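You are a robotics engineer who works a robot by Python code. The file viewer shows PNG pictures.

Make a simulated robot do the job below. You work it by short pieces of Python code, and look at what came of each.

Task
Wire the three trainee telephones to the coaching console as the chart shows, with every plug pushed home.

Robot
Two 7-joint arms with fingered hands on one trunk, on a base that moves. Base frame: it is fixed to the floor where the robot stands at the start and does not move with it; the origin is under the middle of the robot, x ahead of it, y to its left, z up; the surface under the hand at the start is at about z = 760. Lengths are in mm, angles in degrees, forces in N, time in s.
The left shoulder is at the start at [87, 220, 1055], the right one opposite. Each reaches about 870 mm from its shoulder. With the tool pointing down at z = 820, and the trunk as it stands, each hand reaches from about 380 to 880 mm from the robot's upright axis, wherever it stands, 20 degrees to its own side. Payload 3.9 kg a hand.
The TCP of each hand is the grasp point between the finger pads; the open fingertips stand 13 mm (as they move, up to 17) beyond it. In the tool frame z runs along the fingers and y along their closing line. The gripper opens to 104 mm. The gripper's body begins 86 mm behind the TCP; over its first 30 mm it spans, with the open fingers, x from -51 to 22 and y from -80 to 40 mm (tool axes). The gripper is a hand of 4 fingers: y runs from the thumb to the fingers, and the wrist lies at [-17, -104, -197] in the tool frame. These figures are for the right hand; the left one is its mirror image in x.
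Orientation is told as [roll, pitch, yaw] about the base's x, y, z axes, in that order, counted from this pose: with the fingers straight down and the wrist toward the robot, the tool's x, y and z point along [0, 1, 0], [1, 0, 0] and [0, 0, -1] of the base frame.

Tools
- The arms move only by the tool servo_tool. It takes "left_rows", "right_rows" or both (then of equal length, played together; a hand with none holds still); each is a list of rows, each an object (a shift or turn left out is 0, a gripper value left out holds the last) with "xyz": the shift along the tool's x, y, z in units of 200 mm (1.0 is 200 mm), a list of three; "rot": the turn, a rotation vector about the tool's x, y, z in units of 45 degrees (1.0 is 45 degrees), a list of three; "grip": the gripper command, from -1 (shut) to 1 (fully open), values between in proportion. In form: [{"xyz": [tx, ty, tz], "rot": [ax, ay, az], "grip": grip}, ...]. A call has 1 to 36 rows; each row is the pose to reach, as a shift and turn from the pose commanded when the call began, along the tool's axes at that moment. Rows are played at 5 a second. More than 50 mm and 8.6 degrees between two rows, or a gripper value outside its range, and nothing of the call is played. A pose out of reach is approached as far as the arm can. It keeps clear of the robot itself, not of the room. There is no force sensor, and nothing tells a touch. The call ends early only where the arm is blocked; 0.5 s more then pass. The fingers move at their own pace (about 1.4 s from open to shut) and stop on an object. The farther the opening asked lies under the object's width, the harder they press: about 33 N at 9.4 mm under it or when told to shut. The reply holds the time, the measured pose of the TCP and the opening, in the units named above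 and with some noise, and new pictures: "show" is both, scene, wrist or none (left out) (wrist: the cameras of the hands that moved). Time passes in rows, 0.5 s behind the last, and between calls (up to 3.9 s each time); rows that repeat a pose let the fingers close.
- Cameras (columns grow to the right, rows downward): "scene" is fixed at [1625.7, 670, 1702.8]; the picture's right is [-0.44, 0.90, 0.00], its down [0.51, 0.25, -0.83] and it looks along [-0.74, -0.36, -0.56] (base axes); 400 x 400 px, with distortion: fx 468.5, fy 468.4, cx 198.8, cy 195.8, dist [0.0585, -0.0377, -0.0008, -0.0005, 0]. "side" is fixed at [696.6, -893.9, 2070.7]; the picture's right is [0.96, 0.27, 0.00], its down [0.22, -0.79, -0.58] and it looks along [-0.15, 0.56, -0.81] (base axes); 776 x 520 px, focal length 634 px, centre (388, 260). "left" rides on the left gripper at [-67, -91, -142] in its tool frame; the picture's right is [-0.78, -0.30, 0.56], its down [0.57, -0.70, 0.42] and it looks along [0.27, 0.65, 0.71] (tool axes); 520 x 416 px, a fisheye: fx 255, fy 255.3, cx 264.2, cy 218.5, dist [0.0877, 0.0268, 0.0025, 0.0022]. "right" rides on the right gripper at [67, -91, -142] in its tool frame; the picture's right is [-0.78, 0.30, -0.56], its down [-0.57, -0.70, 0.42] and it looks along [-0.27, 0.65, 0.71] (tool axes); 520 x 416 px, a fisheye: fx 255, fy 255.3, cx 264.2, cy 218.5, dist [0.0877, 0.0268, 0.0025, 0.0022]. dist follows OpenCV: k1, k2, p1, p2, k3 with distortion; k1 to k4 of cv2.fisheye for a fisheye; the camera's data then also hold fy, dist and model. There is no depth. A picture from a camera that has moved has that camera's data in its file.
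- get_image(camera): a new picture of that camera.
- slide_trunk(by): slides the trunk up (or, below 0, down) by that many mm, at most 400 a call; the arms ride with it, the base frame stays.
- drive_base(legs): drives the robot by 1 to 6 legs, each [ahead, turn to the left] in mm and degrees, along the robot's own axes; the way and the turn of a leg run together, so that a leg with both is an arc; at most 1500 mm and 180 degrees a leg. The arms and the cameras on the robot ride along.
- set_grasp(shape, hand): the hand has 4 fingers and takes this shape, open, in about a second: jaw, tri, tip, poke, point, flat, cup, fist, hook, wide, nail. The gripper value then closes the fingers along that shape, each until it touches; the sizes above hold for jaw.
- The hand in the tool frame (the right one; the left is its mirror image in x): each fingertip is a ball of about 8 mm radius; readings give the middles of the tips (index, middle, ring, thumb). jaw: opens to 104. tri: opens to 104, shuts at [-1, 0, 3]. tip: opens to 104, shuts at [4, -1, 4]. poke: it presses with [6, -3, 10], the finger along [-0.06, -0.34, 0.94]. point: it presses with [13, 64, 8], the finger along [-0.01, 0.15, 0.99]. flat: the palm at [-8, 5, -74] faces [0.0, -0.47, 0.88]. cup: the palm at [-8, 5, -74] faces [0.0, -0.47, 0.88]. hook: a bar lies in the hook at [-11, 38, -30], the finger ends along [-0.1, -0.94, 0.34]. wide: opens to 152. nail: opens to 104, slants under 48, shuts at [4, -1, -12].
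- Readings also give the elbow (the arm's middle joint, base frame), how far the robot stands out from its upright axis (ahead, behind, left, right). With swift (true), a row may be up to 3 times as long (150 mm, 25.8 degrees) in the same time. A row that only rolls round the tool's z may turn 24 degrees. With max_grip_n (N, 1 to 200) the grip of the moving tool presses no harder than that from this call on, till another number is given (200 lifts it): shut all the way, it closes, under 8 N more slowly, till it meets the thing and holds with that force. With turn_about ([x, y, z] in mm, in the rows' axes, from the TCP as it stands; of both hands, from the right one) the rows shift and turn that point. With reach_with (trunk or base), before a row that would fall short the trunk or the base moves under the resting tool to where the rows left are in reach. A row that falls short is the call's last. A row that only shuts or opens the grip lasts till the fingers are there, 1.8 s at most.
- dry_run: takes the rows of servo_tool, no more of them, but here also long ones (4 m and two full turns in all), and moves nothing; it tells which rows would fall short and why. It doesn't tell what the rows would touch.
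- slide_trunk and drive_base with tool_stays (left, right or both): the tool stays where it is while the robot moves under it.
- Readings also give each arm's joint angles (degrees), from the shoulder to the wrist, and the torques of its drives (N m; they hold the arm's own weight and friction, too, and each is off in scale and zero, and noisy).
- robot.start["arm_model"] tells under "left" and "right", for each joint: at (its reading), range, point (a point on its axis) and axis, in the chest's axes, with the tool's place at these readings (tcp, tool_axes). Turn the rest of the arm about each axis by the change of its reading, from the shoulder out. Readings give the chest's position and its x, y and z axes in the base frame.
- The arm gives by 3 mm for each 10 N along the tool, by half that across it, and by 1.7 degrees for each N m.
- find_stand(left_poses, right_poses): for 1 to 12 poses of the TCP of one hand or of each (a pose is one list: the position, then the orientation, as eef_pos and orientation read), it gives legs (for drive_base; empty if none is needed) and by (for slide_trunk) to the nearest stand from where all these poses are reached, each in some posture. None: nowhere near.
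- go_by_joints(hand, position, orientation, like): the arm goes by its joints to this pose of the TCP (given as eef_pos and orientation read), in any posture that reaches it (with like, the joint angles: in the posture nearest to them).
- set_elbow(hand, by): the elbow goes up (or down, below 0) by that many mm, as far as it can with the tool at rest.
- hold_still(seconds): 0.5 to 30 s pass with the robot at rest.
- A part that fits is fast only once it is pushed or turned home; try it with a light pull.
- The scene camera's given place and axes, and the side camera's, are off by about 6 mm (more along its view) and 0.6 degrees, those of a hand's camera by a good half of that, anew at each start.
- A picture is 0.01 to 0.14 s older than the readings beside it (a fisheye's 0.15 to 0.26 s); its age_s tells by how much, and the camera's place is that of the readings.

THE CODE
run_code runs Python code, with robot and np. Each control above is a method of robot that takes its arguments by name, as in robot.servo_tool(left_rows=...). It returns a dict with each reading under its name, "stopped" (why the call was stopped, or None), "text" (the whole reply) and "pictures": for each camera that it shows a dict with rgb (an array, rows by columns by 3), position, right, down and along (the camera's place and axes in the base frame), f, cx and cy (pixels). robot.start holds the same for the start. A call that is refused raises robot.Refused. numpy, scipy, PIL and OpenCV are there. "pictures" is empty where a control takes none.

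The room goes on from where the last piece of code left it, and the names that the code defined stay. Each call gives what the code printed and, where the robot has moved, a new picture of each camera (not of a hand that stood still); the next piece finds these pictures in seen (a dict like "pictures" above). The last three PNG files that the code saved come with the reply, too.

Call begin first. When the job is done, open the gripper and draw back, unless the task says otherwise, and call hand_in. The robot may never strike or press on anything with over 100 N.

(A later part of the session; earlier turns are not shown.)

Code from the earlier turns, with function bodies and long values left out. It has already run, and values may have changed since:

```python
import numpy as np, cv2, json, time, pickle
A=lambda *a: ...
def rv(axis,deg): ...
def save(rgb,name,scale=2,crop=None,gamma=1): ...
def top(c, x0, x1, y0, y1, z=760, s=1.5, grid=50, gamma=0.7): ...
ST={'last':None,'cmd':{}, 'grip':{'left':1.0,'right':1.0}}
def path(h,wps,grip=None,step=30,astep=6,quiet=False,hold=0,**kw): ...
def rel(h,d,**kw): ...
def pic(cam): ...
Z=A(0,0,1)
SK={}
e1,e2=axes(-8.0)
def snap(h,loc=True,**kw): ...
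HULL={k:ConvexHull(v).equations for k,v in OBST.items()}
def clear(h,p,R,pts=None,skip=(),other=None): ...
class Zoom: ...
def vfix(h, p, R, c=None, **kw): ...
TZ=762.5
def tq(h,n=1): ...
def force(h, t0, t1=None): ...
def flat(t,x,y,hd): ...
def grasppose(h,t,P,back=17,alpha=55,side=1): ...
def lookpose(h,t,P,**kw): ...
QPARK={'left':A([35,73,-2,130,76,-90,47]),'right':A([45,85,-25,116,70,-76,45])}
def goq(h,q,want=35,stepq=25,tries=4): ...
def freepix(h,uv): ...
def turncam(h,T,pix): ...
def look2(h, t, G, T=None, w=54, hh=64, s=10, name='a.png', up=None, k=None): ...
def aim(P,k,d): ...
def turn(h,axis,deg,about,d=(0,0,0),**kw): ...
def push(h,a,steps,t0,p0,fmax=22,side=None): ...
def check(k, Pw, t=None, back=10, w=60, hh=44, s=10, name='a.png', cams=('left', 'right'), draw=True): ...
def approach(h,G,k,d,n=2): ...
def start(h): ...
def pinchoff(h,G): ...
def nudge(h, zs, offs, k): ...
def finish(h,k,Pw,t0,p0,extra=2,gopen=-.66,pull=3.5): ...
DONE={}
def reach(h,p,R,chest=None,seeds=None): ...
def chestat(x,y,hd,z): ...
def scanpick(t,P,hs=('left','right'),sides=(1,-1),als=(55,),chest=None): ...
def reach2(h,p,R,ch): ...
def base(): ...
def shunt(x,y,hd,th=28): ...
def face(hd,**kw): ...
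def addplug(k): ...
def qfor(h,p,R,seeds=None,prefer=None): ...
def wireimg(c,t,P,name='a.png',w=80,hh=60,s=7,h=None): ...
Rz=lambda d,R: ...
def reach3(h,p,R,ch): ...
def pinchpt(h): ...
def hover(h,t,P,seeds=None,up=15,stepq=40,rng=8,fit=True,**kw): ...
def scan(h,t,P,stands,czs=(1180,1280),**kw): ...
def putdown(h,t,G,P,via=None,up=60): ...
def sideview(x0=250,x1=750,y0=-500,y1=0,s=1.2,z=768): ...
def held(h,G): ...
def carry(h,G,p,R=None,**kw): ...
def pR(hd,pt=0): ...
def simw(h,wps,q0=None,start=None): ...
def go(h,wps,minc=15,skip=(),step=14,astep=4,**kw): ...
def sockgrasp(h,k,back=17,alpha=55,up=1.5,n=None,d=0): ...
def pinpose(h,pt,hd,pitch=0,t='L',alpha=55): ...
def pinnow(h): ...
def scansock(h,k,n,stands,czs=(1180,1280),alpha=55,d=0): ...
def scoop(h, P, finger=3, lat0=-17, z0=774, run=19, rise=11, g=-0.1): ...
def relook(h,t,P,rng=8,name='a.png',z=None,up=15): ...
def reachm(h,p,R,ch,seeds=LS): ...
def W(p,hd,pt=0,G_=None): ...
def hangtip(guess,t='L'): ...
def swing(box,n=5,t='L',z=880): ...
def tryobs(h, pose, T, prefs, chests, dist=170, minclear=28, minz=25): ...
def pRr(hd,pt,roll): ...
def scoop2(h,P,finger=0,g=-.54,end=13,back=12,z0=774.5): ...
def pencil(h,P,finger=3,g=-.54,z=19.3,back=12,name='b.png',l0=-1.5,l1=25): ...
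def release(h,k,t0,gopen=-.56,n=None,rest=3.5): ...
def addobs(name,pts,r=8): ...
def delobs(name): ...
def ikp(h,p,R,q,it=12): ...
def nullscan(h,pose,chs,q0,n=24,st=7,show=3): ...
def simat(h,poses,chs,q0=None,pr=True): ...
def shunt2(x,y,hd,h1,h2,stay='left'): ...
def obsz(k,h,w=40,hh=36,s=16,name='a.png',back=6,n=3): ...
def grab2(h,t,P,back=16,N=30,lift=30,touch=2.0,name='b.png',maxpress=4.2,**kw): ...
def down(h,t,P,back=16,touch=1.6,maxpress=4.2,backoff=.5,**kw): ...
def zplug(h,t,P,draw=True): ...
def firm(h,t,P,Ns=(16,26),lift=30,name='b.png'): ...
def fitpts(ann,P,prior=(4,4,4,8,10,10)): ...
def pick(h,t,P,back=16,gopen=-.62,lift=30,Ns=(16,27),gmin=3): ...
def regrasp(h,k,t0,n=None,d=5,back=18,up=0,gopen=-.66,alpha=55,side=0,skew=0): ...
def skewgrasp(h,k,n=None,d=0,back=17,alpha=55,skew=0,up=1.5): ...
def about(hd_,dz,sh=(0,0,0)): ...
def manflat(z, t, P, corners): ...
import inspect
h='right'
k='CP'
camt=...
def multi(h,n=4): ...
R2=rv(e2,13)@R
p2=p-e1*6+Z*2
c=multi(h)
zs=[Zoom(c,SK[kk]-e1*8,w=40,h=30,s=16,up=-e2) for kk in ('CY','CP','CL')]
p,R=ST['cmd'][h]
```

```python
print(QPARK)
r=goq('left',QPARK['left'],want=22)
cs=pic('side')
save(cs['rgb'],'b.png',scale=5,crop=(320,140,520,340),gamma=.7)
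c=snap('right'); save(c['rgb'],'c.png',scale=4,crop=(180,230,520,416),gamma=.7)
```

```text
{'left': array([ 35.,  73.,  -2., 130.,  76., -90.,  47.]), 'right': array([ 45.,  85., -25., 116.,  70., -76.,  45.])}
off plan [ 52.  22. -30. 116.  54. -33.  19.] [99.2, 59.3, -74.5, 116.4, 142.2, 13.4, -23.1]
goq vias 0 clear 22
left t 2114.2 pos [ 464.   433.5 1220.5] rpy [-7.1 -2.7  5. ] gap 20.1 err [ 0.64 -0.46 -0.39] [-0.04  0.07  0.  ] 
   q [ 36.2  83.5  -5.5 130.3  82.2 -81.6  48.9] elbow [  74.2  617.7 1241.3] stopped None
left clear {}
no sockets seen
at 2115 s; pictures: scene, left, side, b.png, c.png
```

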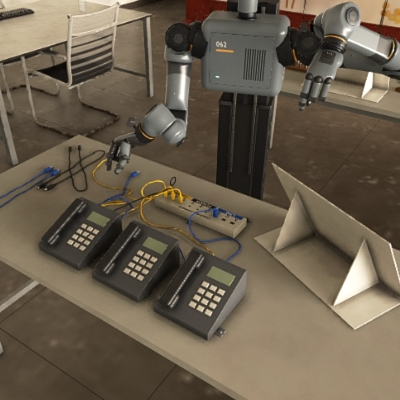

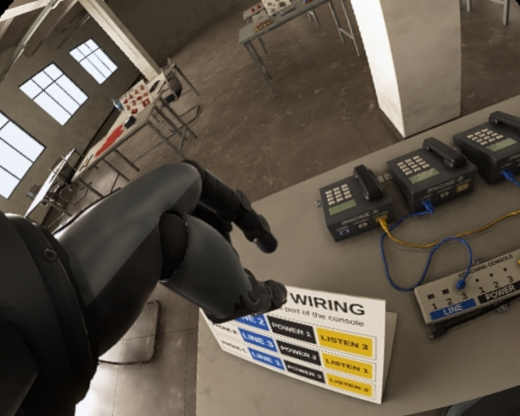

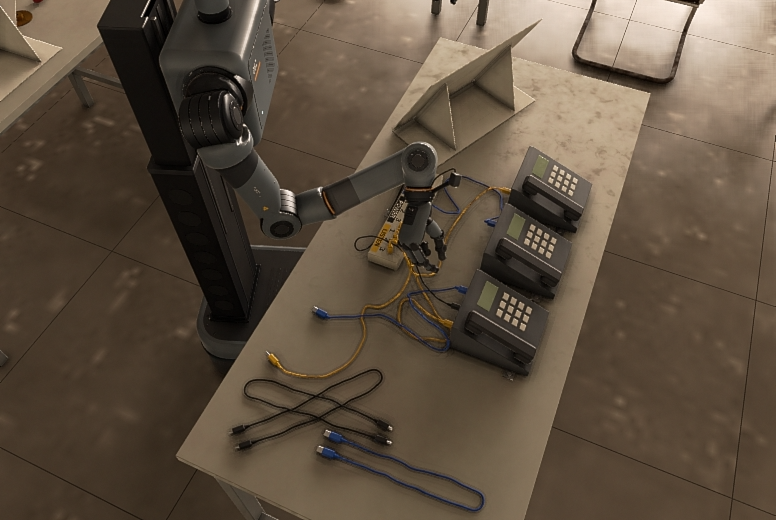

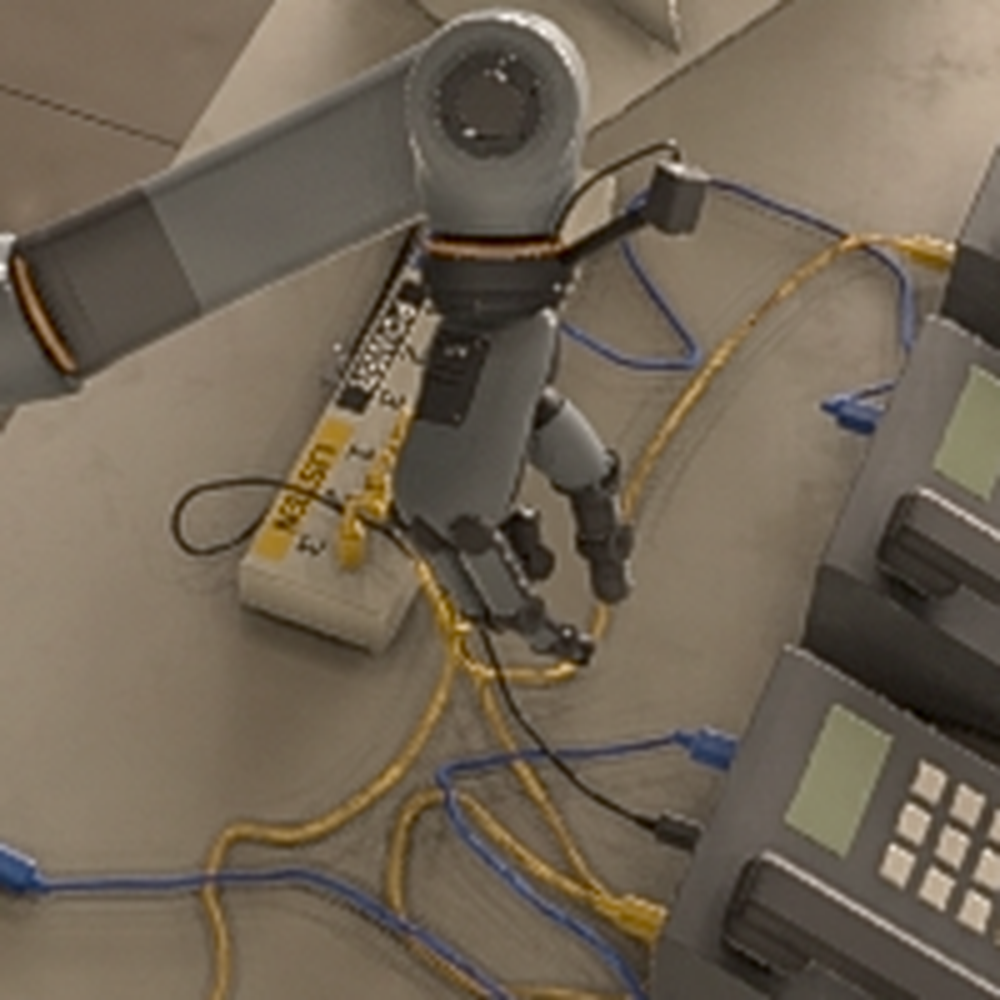

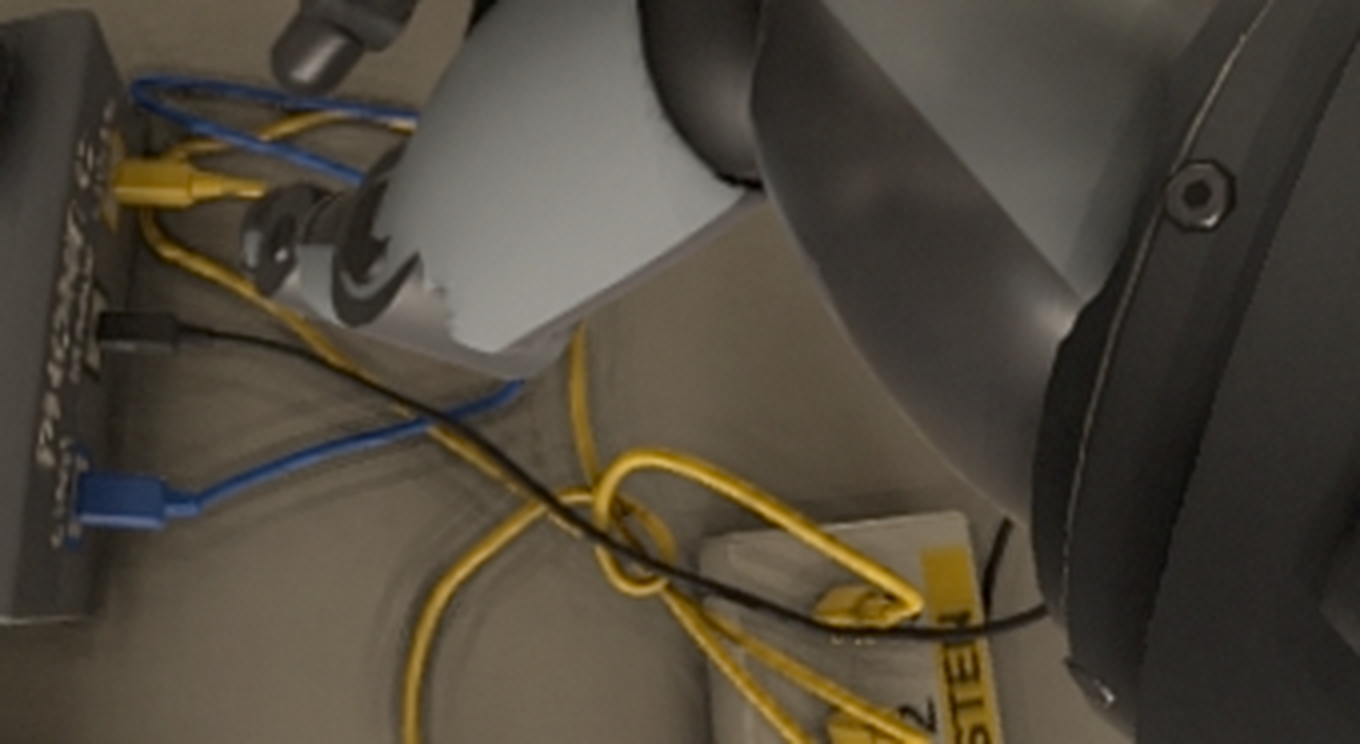

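```python
print(base())
for (x,y,hd) in [(422,292,85),(395,290,85),(390,290,120)]:
    P=flat('P',x,y,hd)
    pg,Rg=grasppose(h,'P',P,back=16)
    pk,Rk=lookpose(h,'P',P)
    print((x,y,hd),np.round(pg),np.round(pk))
    q=qfor(h,pg,Rg); print('  q',None if q is None else np.round(q),{k_:v for k_,v in clear(h,pg,Rg).items() if v[0]<40})
for ang in (-60,-40,-20,0,20,40):
    n=rv(Z,ang)@(-e1)
    ps,Rs=sockgrasp(h,'KP3',back=16,n=n)
    q=qfor(h,ps,Rs); print(ang,np.round(n,2),np.round(ps),'q',None if q is None else np.round(q),{k_:v for k_,v in clear(h,ps,Rs).items() if v[0]<30})
```

```text
[ 9.4 91.7 12.1]
(422, 292, 85) [420. 271. 772.] [416. 230. 807.]
qfor [  5.  12. -64.  96. -28. -65. 122.] margin 35
  q [  5.  12. -64.  96. -28. -65. 122.] {'console': (-14, 'hand9'), 'plugKL3': (20, 'hand3'), 'table': (14, 'hand11')}
(395, 290, 85) [393. 269. 772.] [389. 228. 807.]
qfor [  1.  12. -65.  98. -32. -66. 122.] margin 35
  q [  1.  12. -65.  98. -32. -66. 122.] {'console': (3, 'hand2'), 'table': (14, 'hand11')}
(390, 290, 120) [400. 271. 772.] [421. 236. 807.]
qfor [  6.  21. -59. 104.   0. -48.  80.] margin 40
  q [  6.  21. -59. 104.   0. -48.  80.] {'console': (-18, 'hand11'), 'plugKL3': (11, 'hand13'), 'table': (14, 'hand11')}
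qfor [  0.   2. -53.  81. -72. -90.  47.] margin 25
-60 [-0.37  0.93  0.  ] [468.  97. 816.] q [  0.   2. -53.  81. -72. -90.  47.] {'console': (6, 'hand5'), 'plugKY1': (13, 'hand5'), 'plugKL3': (5, 'hand4'), 'arch': (18, 'hand5')}
qfor [  0.  19. -62.  95. -65. -79.  45.] margin 36
-40 [-0.67  0.74  0.  ] [468.  97. 816.] q [  0.  19. -62.  95. -65. -79.  45.] {'console': (6, 'hand5'), 'plugKY1': (8, 'hand5'), 'plugKL3': (13, 'hand4'), 'arch': (12, 'hand5')}
qfor [ 13.  41. -77. 105. -56. -71.  53.] margin 39
-20 [-0.88  0.47  0.  ] [468.  96. 816.] q [ 13.  41. -77. 105. -56. -71.  53.] {'console': (6, 'hand5'), 'plugKY1': (4, 'hand5'), 'arch': (6, 'hand5')}
qfor [ 17.  55. -80. 109. -64. -50.  63.] margin 35
0 [-0.99  0.14  0.  ] [468.  95. 816.] q [ 17.  55. -80. 109. -64. -50.  63.] {'console': (6, 'hand5'), 'plugKY2': (23, 'hand6'), 'plugKY1': (1, 'hand6'), 'arch': (2, 'hand5')}
qfor [ 28.  66. -85. 106. -87. -32.  89.] margin 38
20 [-0.98 -0.21  0.  ] [468.  95. 816.] q [ 28.  66. -85. 106. -87. -32.  89.] {'console': (6, 'hand5'), 'plugKY2': (10, 'hand7'), 'plugKY1': (-10, 'hand6'), 'plugKY3': (28, 'hand14'), 'arch': (-5, 'hand6')}
qfor [  52.   68. -102.  101. -121.  -31.  130.] margin 42
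40 [-0.85 -0.53  0.  ] [468.  94. 816.] q [  52.   68. -102.  101. -121.  -31.  130.] {'console': (6, 'hand5'), 'plugKY2': (-10, 'hand7'), 'plugKY1': (-15, 'hand6'), 'plugKY3': (-2, 'hand15'), 'arch': (-8, 'hand6')}
at 2115 s; pictures: none, as the robot has not moved
```

```python
P=flat('P',400,290,85)
pk,Rk=lookpose(h,'P',P)
q=qfor(h,pk+Z*40,Rk)
r=goq(h,q,want=30)
c=multi(h,3)
save(c['rgb'],'b.png',scale=2.4,gamma=.7)
im=top(c,330,520,130,370,z=768,s=4,grid=20)
print(type(im))
```

```text
qfor [ -7.  14. -59. 116. -31. -73. 107.] margin 28
goq vias 0 clear -34
right t 2117.4 pos [393.5 229.8 847.6] rpy [ 34.4   8.  -21.2] gap 17.3 err [-0.41  1.81  0.46] [ 0.1  -0.05 -0.06] 
   q [ -6.3  14.2 -59.7 115.6 -31.2 -73.1 108.3] elbow [ 113.2 -159.8  950.8] stopped None
right clear {}
<class 'numpy.ndarray'>
at 2118 s; pictures: scene, right, side, b.png
```

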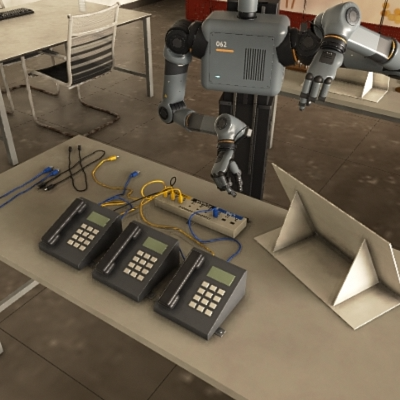

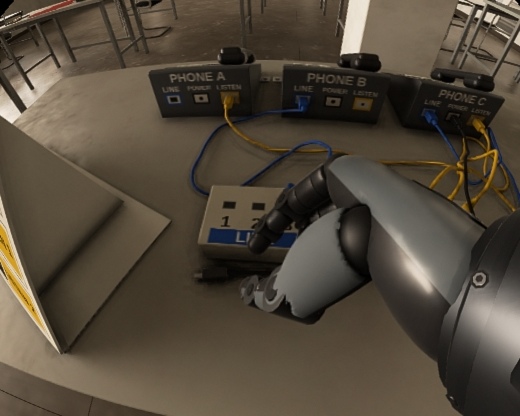

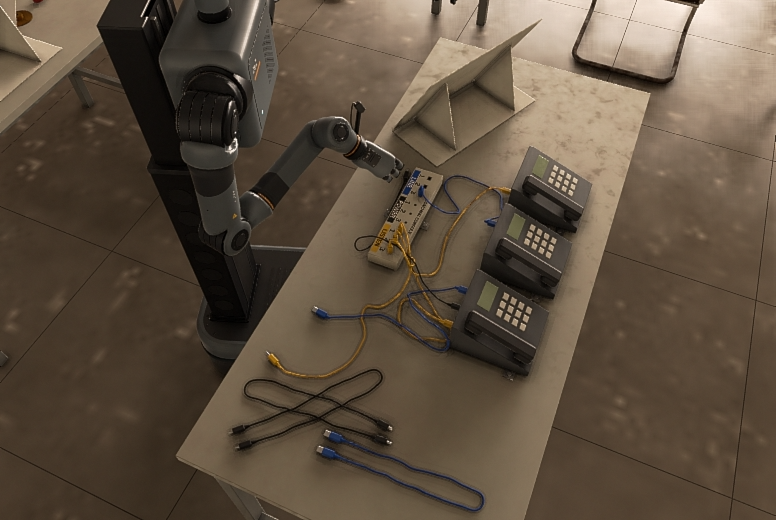

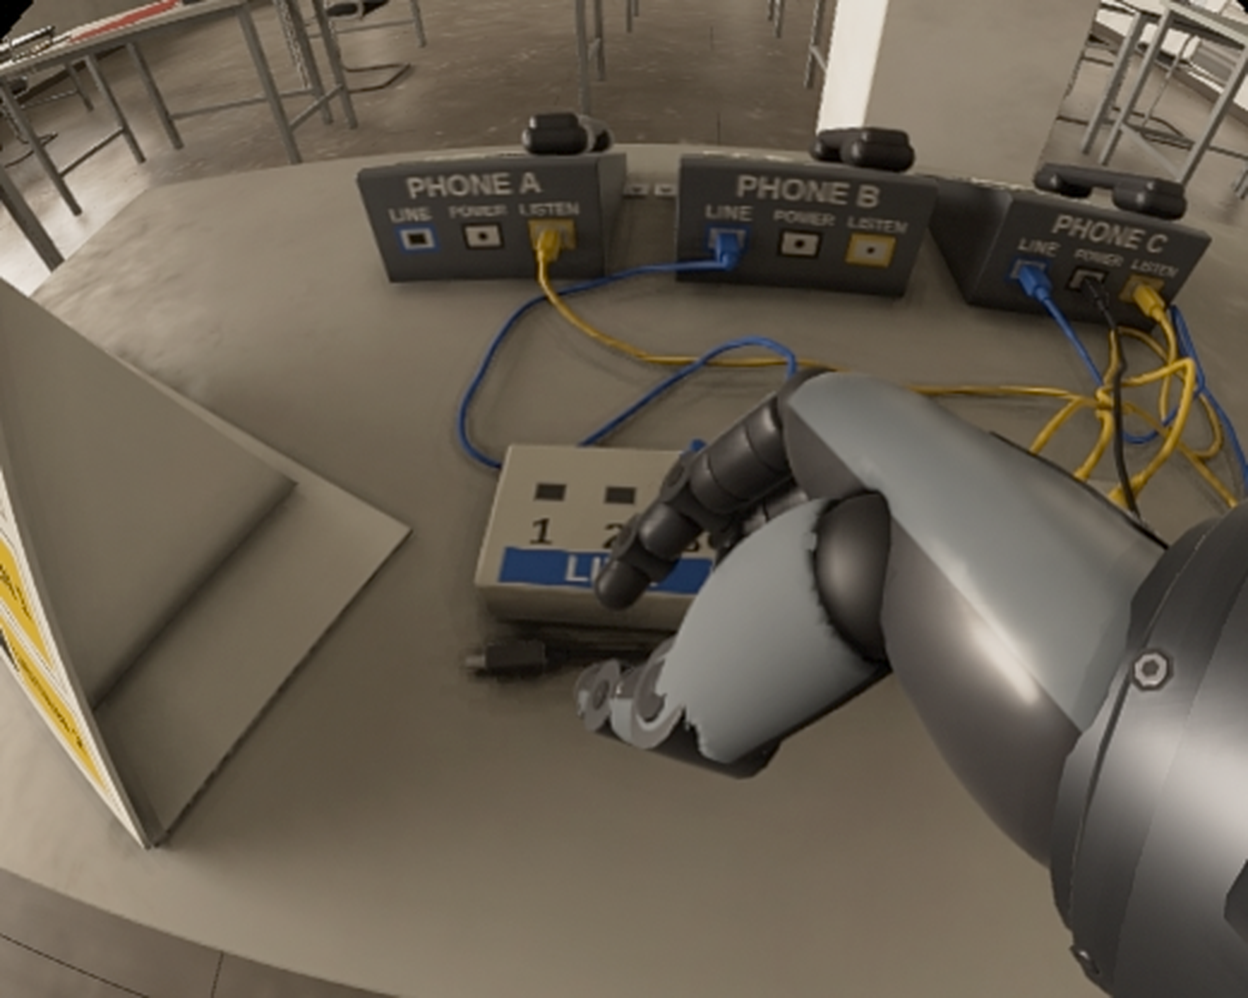

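```python
z=Zoom(c,A([420,278,768]),w=80,h=60,s=10,up=e1)
save(z.im,'a.png',1)
save(im,'b.png',1)
print(HULL['console'] if not hasattr(HULL['console'],'shape') else HULL['console'].shape)
import dis
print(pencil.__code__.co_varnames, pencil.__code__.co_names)
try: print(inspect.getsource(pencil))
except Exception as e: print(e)
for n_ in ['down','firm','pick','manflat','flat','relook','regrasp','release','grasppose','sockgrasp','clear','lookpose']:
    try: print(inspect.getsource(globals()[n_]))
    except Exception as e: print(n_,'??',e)
```

```text
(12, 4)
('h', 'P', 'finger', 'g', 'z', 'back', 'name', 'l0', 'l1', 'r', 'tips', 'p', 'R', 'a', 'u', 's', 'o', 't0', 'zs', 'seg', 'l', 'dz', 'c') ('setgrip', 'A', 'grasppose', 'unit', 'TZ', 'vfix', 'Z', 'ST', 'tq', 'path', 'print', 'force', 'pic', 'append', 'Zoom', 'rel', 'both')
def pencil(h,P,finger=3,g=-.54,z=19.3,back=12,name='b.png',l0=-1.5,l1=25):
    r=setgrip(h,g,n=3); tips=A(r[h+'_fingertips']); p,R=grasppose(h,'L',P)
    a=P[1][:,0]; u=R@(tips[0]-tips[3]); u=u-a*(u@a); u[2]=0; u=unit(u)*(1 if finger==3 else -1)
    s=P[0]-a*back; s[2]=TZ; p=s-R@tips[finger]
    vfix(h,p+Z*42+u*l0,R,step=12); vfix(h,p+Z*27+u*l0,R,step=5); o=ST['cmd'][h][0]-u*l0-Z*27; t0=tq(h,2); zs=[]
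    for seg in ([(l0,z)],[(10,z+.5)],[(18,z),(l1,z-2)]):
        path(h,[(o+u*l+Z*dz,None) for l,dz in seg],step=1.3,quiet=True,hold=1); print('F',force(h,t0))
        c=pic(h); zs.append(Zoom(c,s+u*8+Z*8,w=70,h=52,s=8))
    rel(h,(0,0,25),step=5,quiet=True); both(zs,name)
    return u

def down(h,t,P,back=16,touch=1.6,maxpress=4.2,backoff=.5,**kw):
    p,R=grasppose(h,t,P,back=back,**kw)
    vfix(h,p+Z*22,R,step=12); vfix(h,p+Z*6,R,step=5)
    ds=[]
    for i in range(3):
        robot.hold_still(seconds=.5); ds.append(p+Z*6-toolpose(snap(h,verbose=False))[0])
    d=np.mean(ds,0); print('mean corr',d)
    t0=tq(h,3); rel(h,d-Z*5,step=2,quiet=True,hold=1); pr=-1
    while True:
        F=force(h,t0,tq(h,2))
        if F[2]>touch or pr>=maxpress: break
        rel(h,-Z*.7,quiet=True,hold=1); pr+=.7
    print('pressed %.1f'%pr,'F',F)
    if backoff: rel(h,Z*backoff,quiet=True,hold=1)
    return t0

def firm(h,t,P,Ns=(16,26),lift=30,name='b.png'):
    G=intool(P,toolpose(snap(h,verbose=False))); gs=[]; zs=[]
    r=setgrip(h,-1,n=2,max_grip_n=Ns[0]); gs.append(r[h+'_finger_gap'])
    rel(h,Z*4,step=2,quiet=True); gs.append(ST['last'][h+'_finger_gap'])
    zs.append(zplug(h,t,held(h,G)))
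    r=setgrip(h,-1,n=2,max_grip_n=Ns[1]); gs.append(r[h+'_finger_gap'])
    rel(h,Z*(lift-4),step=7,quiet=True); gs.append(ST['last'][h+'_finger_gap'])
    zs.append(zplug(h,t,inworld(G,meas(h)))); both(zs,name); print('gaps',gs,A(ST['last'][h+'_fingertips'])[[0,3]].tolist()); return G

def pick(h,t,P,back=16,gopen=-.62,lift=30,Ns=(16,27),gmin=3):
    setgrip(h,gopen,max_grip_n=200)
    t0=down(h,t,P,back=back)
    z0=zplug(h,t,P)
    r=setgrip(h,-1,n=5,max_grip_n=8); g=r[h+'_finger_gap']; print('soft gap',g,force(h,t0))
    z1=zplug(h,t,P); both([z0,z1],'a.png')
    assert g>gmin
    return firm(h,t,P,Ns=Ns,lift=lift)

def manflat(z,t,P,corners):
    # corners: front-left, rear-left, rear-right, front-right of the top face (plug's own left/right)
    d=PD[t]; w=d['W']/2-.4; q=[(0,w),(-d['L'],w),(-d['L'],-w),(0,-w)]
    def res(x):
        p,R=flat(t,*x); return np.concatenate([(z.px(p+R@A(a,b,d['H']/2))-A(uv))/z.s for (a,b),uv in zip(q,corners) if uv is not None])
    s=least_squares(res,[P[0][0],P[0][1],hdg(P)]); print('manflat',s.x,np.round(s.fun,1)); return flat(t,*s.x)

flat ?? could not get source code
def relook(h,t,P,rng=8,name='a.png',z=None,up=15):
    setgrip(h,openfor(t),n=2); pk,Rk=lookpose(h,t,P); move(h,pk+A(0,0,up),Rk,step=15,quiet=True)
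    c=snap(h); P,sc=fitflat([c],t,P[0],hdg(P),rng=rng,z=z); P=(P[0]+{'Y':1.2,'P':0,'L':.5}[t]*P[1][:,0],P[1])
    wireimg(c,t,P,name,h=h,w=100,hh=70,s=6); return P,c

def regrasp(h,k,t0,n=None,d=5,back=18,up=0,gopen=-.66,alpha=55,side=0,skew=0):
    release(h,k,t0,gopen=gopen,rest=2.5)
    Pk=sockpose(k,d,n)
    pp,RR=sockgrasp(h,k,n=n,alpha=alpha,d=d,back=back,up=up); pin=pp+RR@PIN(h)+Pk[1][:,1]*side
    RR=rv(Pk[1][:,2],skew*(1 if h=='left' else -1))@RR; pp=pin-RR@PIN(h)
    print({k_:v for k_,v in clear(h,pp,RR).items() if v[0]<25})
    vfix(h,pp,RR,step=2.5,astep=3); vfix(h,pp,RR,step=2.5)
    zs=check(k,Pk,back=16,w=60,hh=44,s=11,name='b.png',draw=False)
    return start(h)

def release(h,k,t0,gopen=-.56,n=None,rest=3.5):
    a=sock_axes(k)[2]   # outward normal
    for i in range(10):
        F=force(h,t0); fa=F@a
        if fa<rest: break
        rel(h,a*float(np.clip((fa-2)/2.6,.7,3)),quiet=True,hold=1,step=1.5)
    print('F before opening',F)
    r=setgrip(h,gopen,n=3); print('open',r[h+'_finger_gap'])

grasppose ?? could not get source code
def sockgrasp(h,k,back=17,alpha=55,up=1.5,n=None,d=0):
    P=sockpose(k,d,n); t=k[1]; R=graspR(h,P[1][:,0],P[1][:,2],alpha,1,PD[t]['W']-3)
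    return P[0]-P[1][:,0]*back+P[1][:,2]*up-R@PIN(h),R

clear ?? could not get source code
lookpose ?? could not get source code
at 2118 s; pictures: a.png, b.png
```

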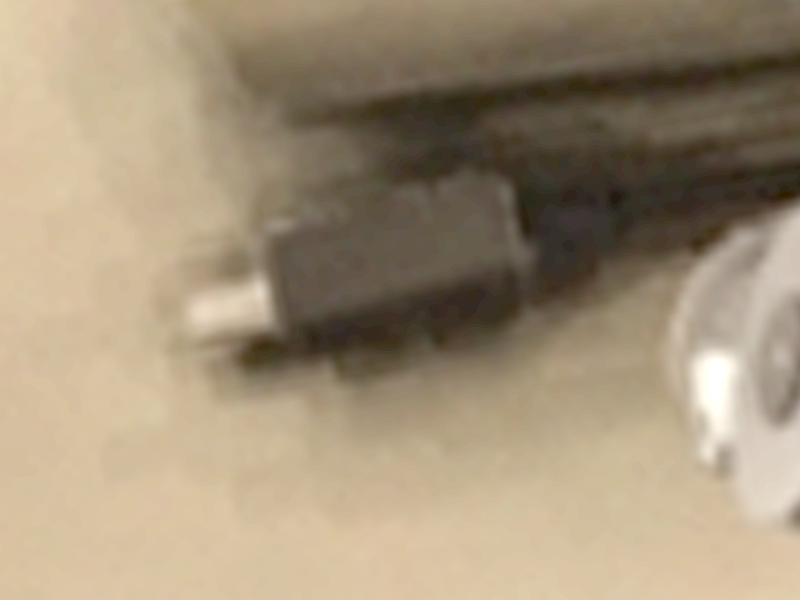

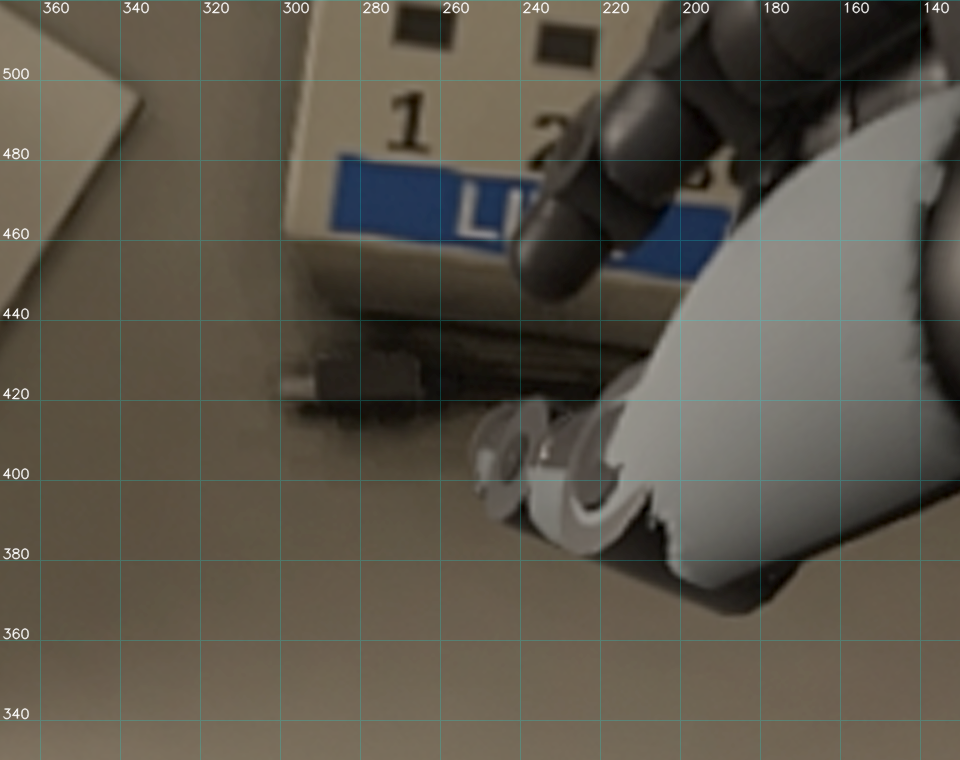

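```python
P=manflat(z,'P',flat('P',423,290,90),[(290,325),(520,262),(500,172),(265,232)])
rel(h,Z*50,quiet=True)
r=robot.set_grasp(shape='poke',hand='right'); ST['last']=r
print(r['right_fingertips'], r['right_finger_gap'], ST['grip'])
print([k_ for k_ in r.keys()])
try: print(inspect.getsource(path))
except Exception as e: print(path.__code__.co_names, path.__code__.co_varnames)
```

```text
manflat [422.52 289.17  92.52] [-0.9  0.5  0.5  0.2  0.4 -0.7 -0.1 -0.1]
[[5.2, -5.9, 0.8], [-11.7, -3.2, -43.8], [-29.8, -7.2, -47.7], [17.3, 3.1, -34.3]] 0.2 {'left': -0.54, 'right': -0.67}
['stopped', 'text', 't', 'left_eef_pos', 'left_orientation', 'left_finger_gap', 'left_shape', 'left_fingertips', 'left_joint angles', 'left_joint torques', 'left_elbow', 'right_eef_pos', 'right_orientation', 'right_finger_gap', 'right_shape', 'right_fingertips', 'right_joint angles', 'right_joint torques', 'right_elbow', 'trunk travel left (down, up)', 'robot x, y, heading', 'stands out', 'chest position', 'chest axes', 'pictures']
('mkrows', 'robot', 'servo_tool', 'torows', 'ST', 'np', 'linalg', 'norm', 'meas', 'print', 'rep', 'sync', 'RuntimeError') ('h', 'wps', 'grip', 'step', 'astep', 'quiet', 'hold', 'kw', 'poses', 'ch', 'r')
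at 2121 s; pictures: scene, right, side
```

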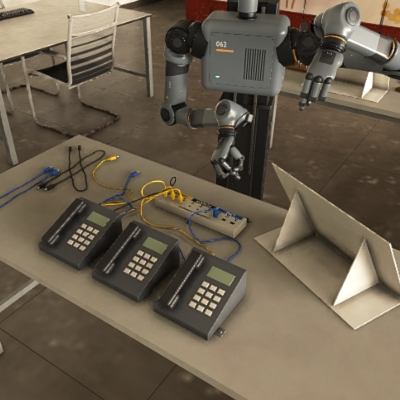

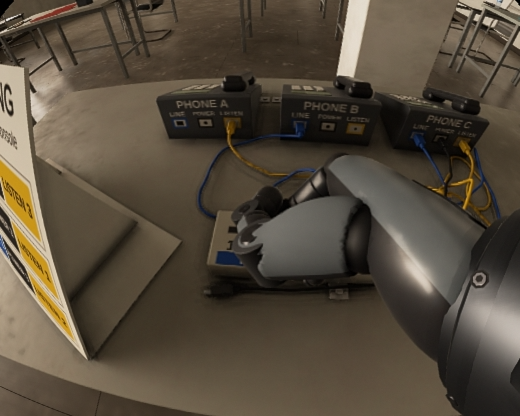

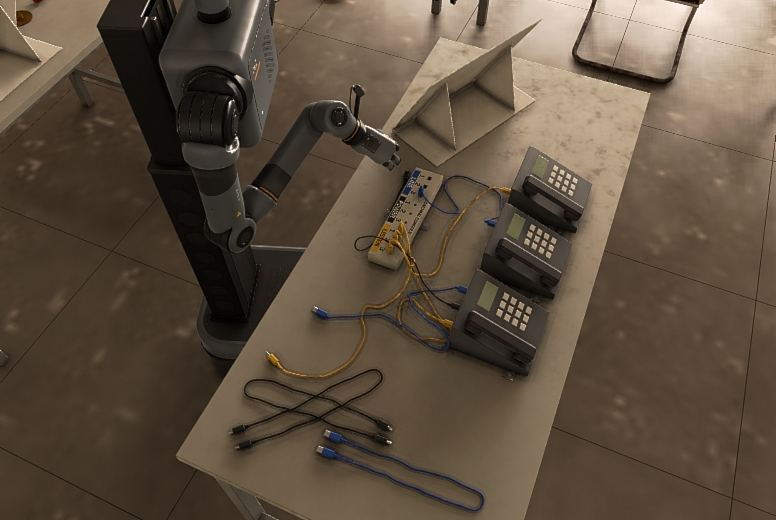

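```python
ST['grip'][h]=1.0
def pokeR(yaw,tilt=22,roll=10):
    y=A([np.cos(np.radians(yaw)),np.sin(np.radians(yaw)),0]); zt=A([0,0,-1.]); x=np.cross(y,zt)
    R=np.column_stack([x,y,zt])
    R=rv(x,-tilt if (rv(x,-5)@zt)@y>0 else tilt)@R
    s_=1 if (rv(R[:,1],5)@R[:,0])[2]<R[2,0] else -1
    return rv(R[:,1],s_*roll)@R
Rp=pokeR(58); tipc=A([5.2,-5.9,.8])
print(np.round(Rp,2),'finger',Rp@A([-.06,-.34,.94]))
S=P[0]-P[1][:,0]*19+e1*4.5; S[2]=TZ+11.6+8
pp=S-Rp@tipc
print(S,pp,qfor(h,pp,Rp),qfor(h,pp-e1*55,Rp))
for q_ in [(-11,25,-10),(-33,25,-10),(17.3,3.1,-26)]: print(pp+Rp@A(q_))
go(h,[(pp+Z*60,Rp)],skip=('console',))
vfix(h,pp+Z*16,Rp,step=8)
c=multi(h,2); z=Zoom(c,S,w=100,h=70,s=9,up=e1); save(z.im,'a.png',1); print(z.px(S+Z*16),z.px(S-Z*8))
cs=pic('side'); save(cs['rgb'],'b.png',scale=8,crop=(350,130,460,220),gamma=.7)
```

```text
[[-0.8   0.49  0.34]
 [ 0.58  0.79  0.22]
 [-0.16  0.37 -0.91]] finger [ 0.2  -0.09 -0.98]
qfor [ 33.  34. -87.  99. -33. -41.  79.] margin 45
qfor [ 27.  31. -88. 102. -36. -47.  76.] margin 42
[427.81 269.57 782.1 ] [434.6  271.03 785.88] [ 33.19  34.16 -86.89  98.59 -32.56 -41.37  79.49] [ 27.49  31.41 -87.87 102.12 -36.29 -47.15  76.35]
[452.26 282.13 806.15]
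[469.87 269.44 809.69]
[413.35 277.71 807.99]
sim right err 0 margin 23 [ 26.  35. -76. 110. -23. -46.  60.] {'console': (33, 'hand5'), 'plugKL3': (26, 'hand12')}
right t 2125.6 pos [434.5 271.3 845.6] rpy [-10.2 -21.8  58.2] gap 0.2 err [-0.1   0.27 -0.28] [-0.27 -0.05  0.13] 
   q [ 26.8  34.6 -76.6 110.2 -22.3 -46.1  60.1] elbow [ 289.4 -203.1 1017.3] stopped None
vfix d [  0.11   0.19 -44.67] [-0.04 -0.02 -0.1 ]
[356.02 232.92] [492.82 352.31]
at 2129 s; pictures: scene, right, side, a.png, b.png
```

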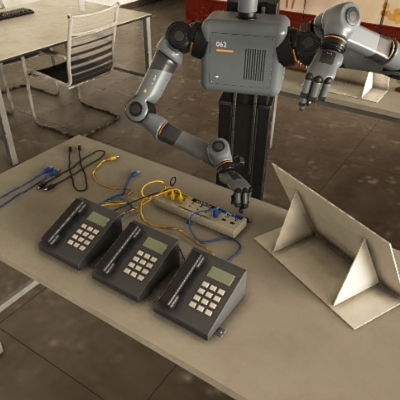

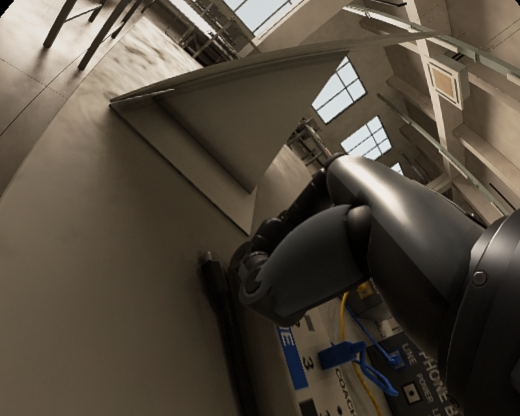

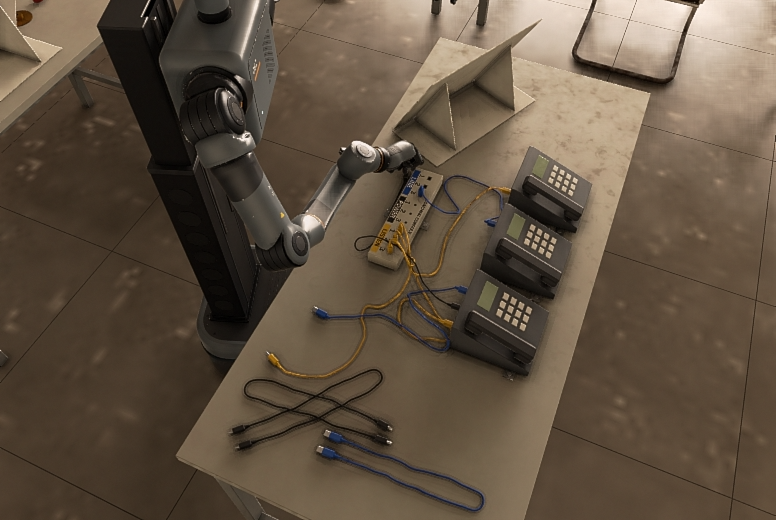

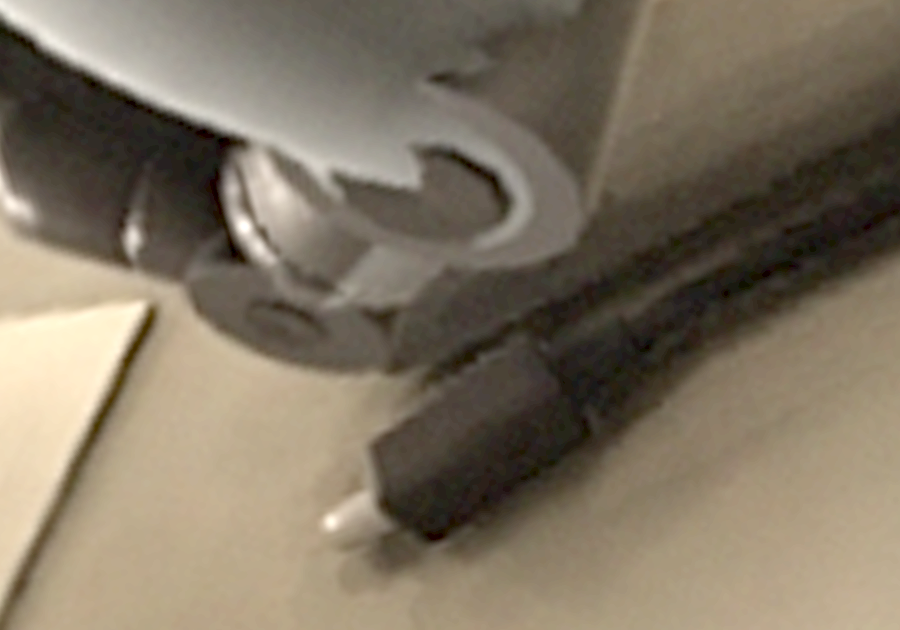

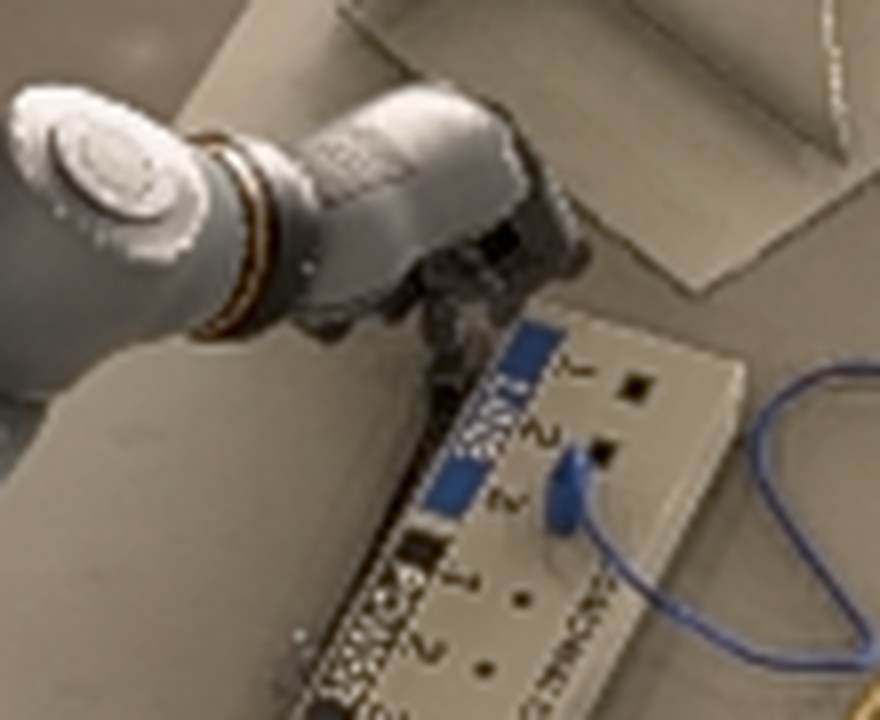

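```python
t0=tq(h,3)
rel(h,-Z*12,step=3,quiet=True,hold=1); pr=-4
while True:
    F=force(h,t0,tq(h,2)); print(pr,F)
    if F[2]>1.8 or pr>=3.5: break
    rel(h,-Z*1,quiet=True,hold=1); pr+=1
c=snap(h,verbose=False); z1=Zoom(c,S,w=100,h=70,s=8,up=e1)
rel(h,-e1*20-Z*.5,step=2.5,quiet=True,hold=1); print(force(h,t0))
c=snap(h,verbose=False); z2=Zoom(c,S-e1*20,w=100,h=70,s=8,up=e1); save(np.hstack([z1.im,z2.im]),'a.png',1)
```

```text
-4 [0.56 0.84 0.01]
-3 [ 0.8   0.99 -0.31]
-2 [-0.13 -0.14  0.57]
-1 [0.43 0.45 0.15]
0 [0.4  0.44 0.29]
1 [ 1.01  1.21 -0.22]
2 [0.34 0.33 0.49]
3 [1.29 1.64 1.97]
[1.44 1.59 3.01]
at 2146 s; pictures: scene, right, side, a.png
```

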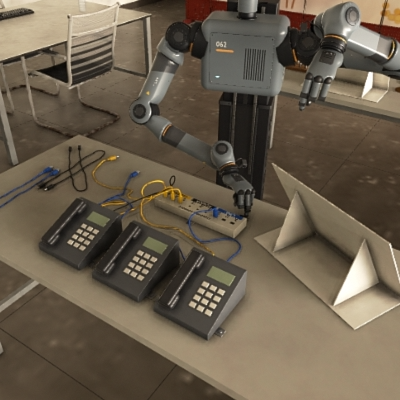

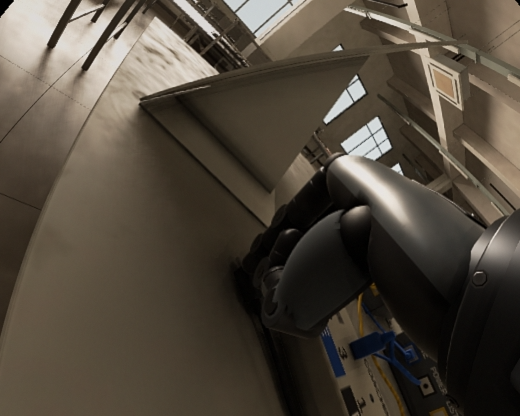

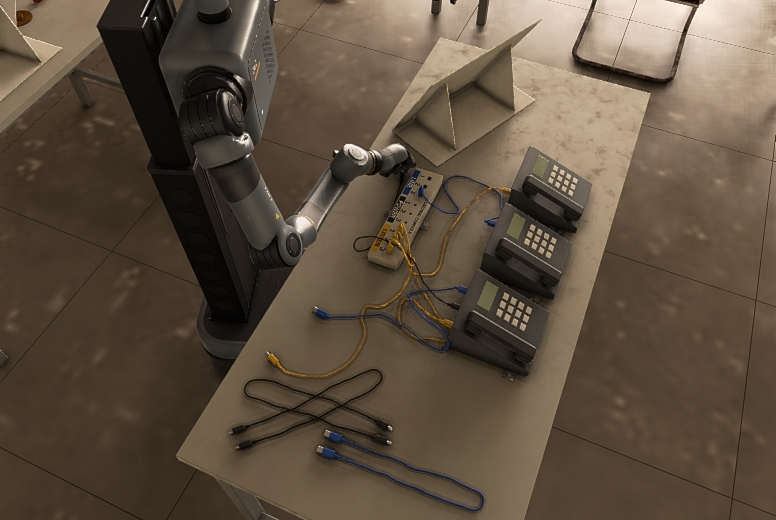

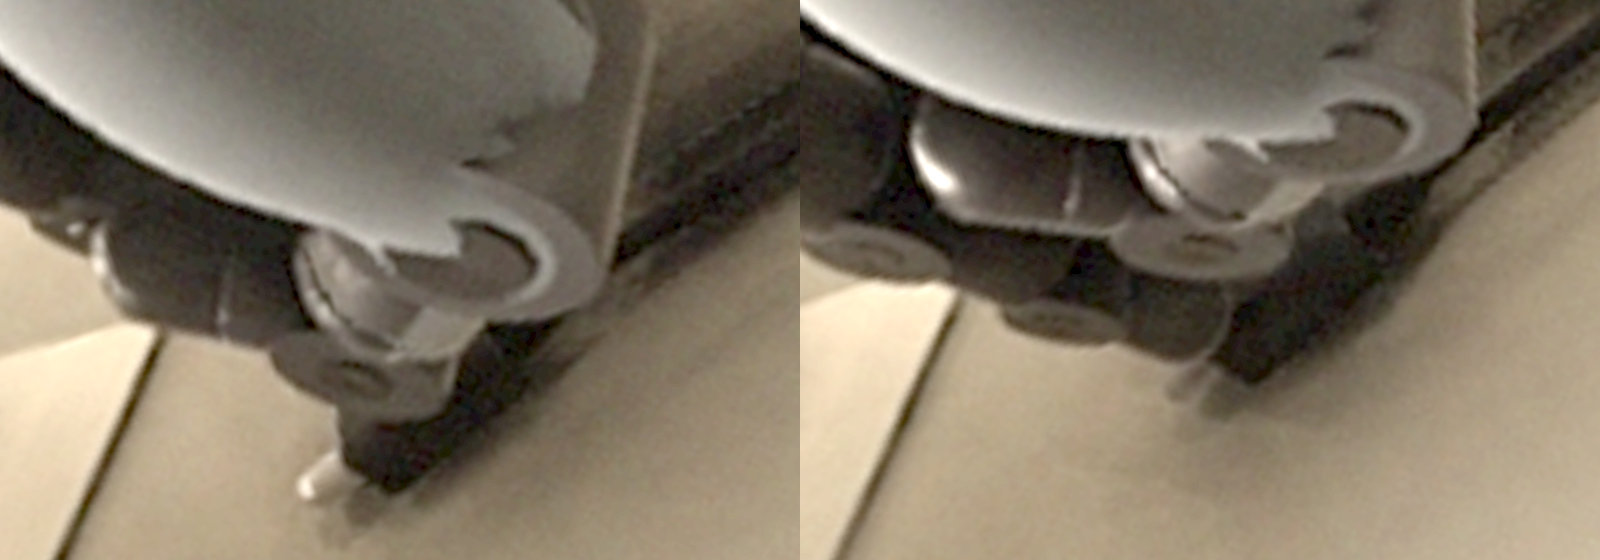

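```python
print(ST['last']['right_fingertips'],ST['last']['right_shape'],ST['last']['right_finger_gap'])
rel(h,Z*25,step=5,quiet=True)
print(ST['last']['right_fingertips'])
c=multi(h,2); z=Zoom(c,S-e1*10-Z*8,w=100,h=70,s=9,up=e1); save(z.im,'a.png',1)
save(top(c,330,480,200,340,z=774,s=5,grid=20),'b.png',1)
```

```text
[[7.0, -0.7, 3.2], [-11.2, -4.1, -46.4], [-30.0, -7.0, -53.8], [8.2, -3.6, -39.8]] poke 0.2
[[7.0, -0.7, 3.2], [-11.2, -4.1, -46.4], [-30.0, -7.0, -53.8], [8.2, -3.6, -39.8]]
at 2148 s; pictures: scene, right, side, a.png, b.png
```

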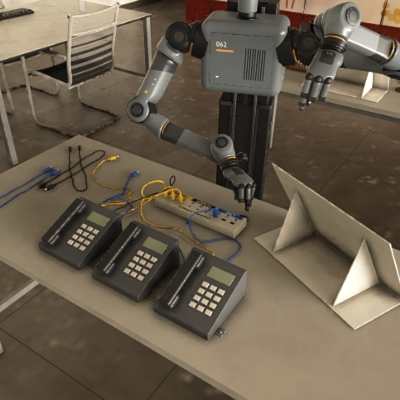

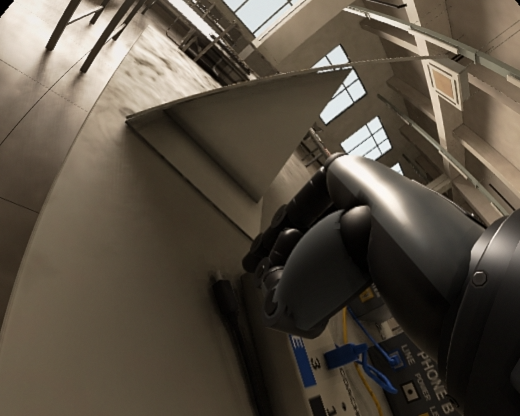

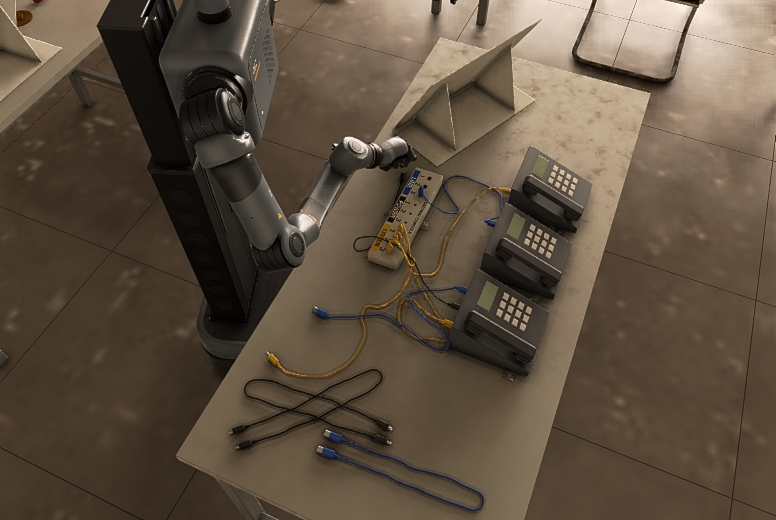

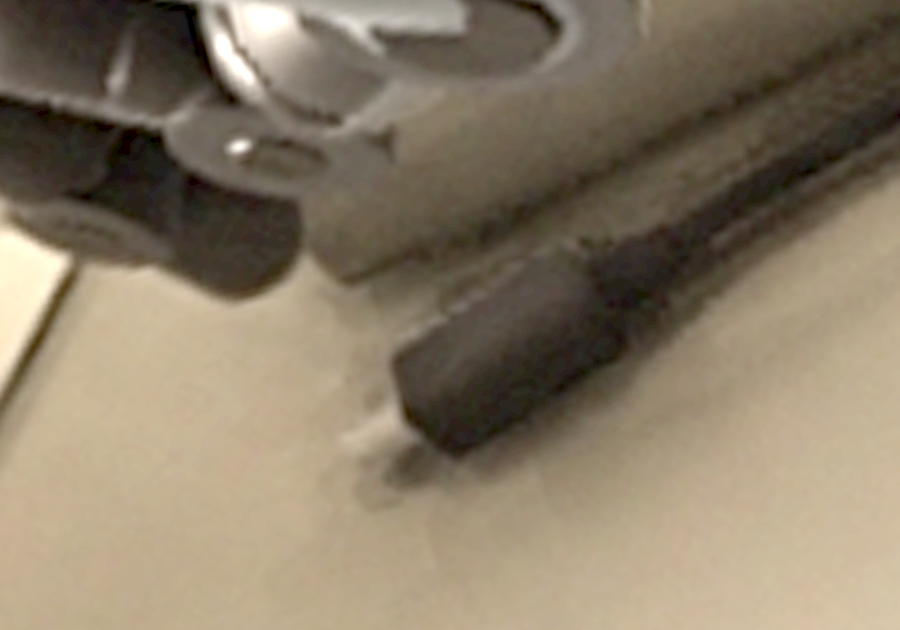

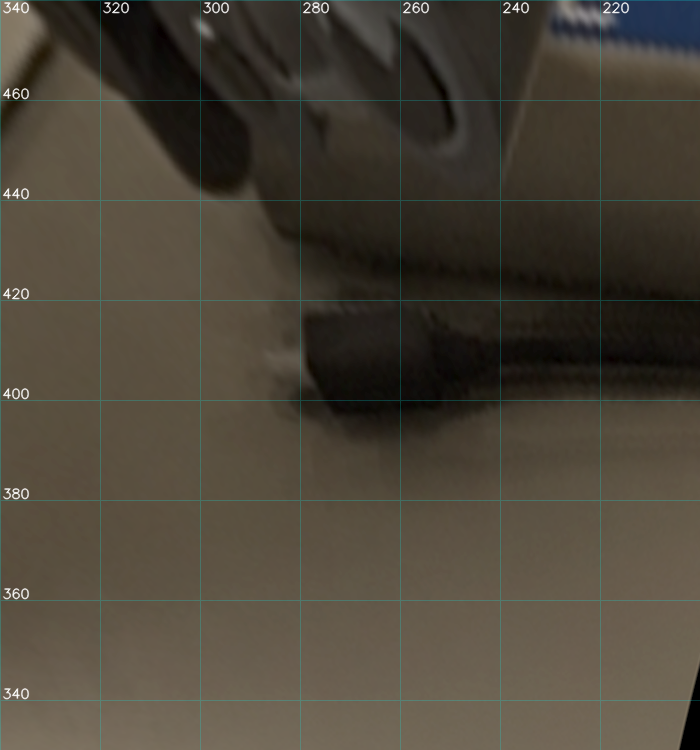

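```python
tipc=A(ST['last']['right_fingertips'][0])
P=manflat(z,'P',flat('P',412,280,90),[(408,402),(600,290),(570,245),(393,355)])
S=P[0]-P[1][:,0]*26+e1*14.5; S[2]=TZ+11
wall=HULL['console']; print(S,'dist to console',np.max(wall[:,:3]@S+wall[:,3]))
pp=S-Rp@tipc
for q_ in [(-11,25,-10),(-33,25,-10)]: print(pp+Rp@A(q_))
```

```text
manflat [412.35 278.66  92.93] [-0.3  1.5 -0.3  0.4  0.6 -1.6 -0.1 -0.5]
[428.04 250.67 773.5 ] dist to console 12.898223757417554
[450.55 257.58 798.08]
[468.17 244.88 801.62]
at 2148 s; pictures: none, as the robot has not moved
```

```python
vfix(h,pp+Z*30,Rp,step=8); vfix(h,pp+Z*14,Rp,step=5)
t0=tq(h,3); dz=14
while dz>0:
    rel(h,-Z*2,step=2,quiet=True,hold=1); dz-=2
    F=force(h,t0); print(dz,F)
    if F[2]>2.5: break
c=snap(h,verbose=False); z1=Zoom(c,S,w=100,h=70,s=6,up=e1)
rel(h,-e1*25,step=3,quiet=True,hold=1); print(force(h,t0))
c=snap(h,verbose=False); z2=Zoom(c,S-e1*25,w=100,h=70,s=6,up=e1)
rel(h,-e1*25,step=3,quiet=True,hold=1); print(force(h,t0))
c=snap(h,verbose=False); z3=Zoom(c,S-e1*50,w=100,h=70,s=6,up=e1)
save(np.hstack([z1.im,z2.im,z3.im]),'a.png',1)
rel(h,e1*4+Z*3,quiet=True); rel(h,Z*40,step=8,quiet=True)
c=multi(h,2); save(top(c,300,480,170,340,z=774,s=5,grid=20),'b.png',1)
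```

```text
vfix d [ 18.52 -26.67   1.14] [ 0.02 -0.04 -0.12]
vfix d [ -0.78  -1.37 -16.45] [-0.12 -0.05 -0.06]
12 [-0.48 -0.44  0.52]
10 [ 0.1  -0.28 -0.04]
8 [-0.07 -0.29  0.17]
6 [ 0.01 -0.39  0.11]
4 [0.25 0.25 0.13]
2 [ 1.33  1.2  -0.91]
0 [-0.19 -0.26  0.51]
[ 1.66  1.69 -0.13]
[ 3.79  3.86 -2.11]
at 2165 s; pictures: scene, right, side, a.png, b.png
```

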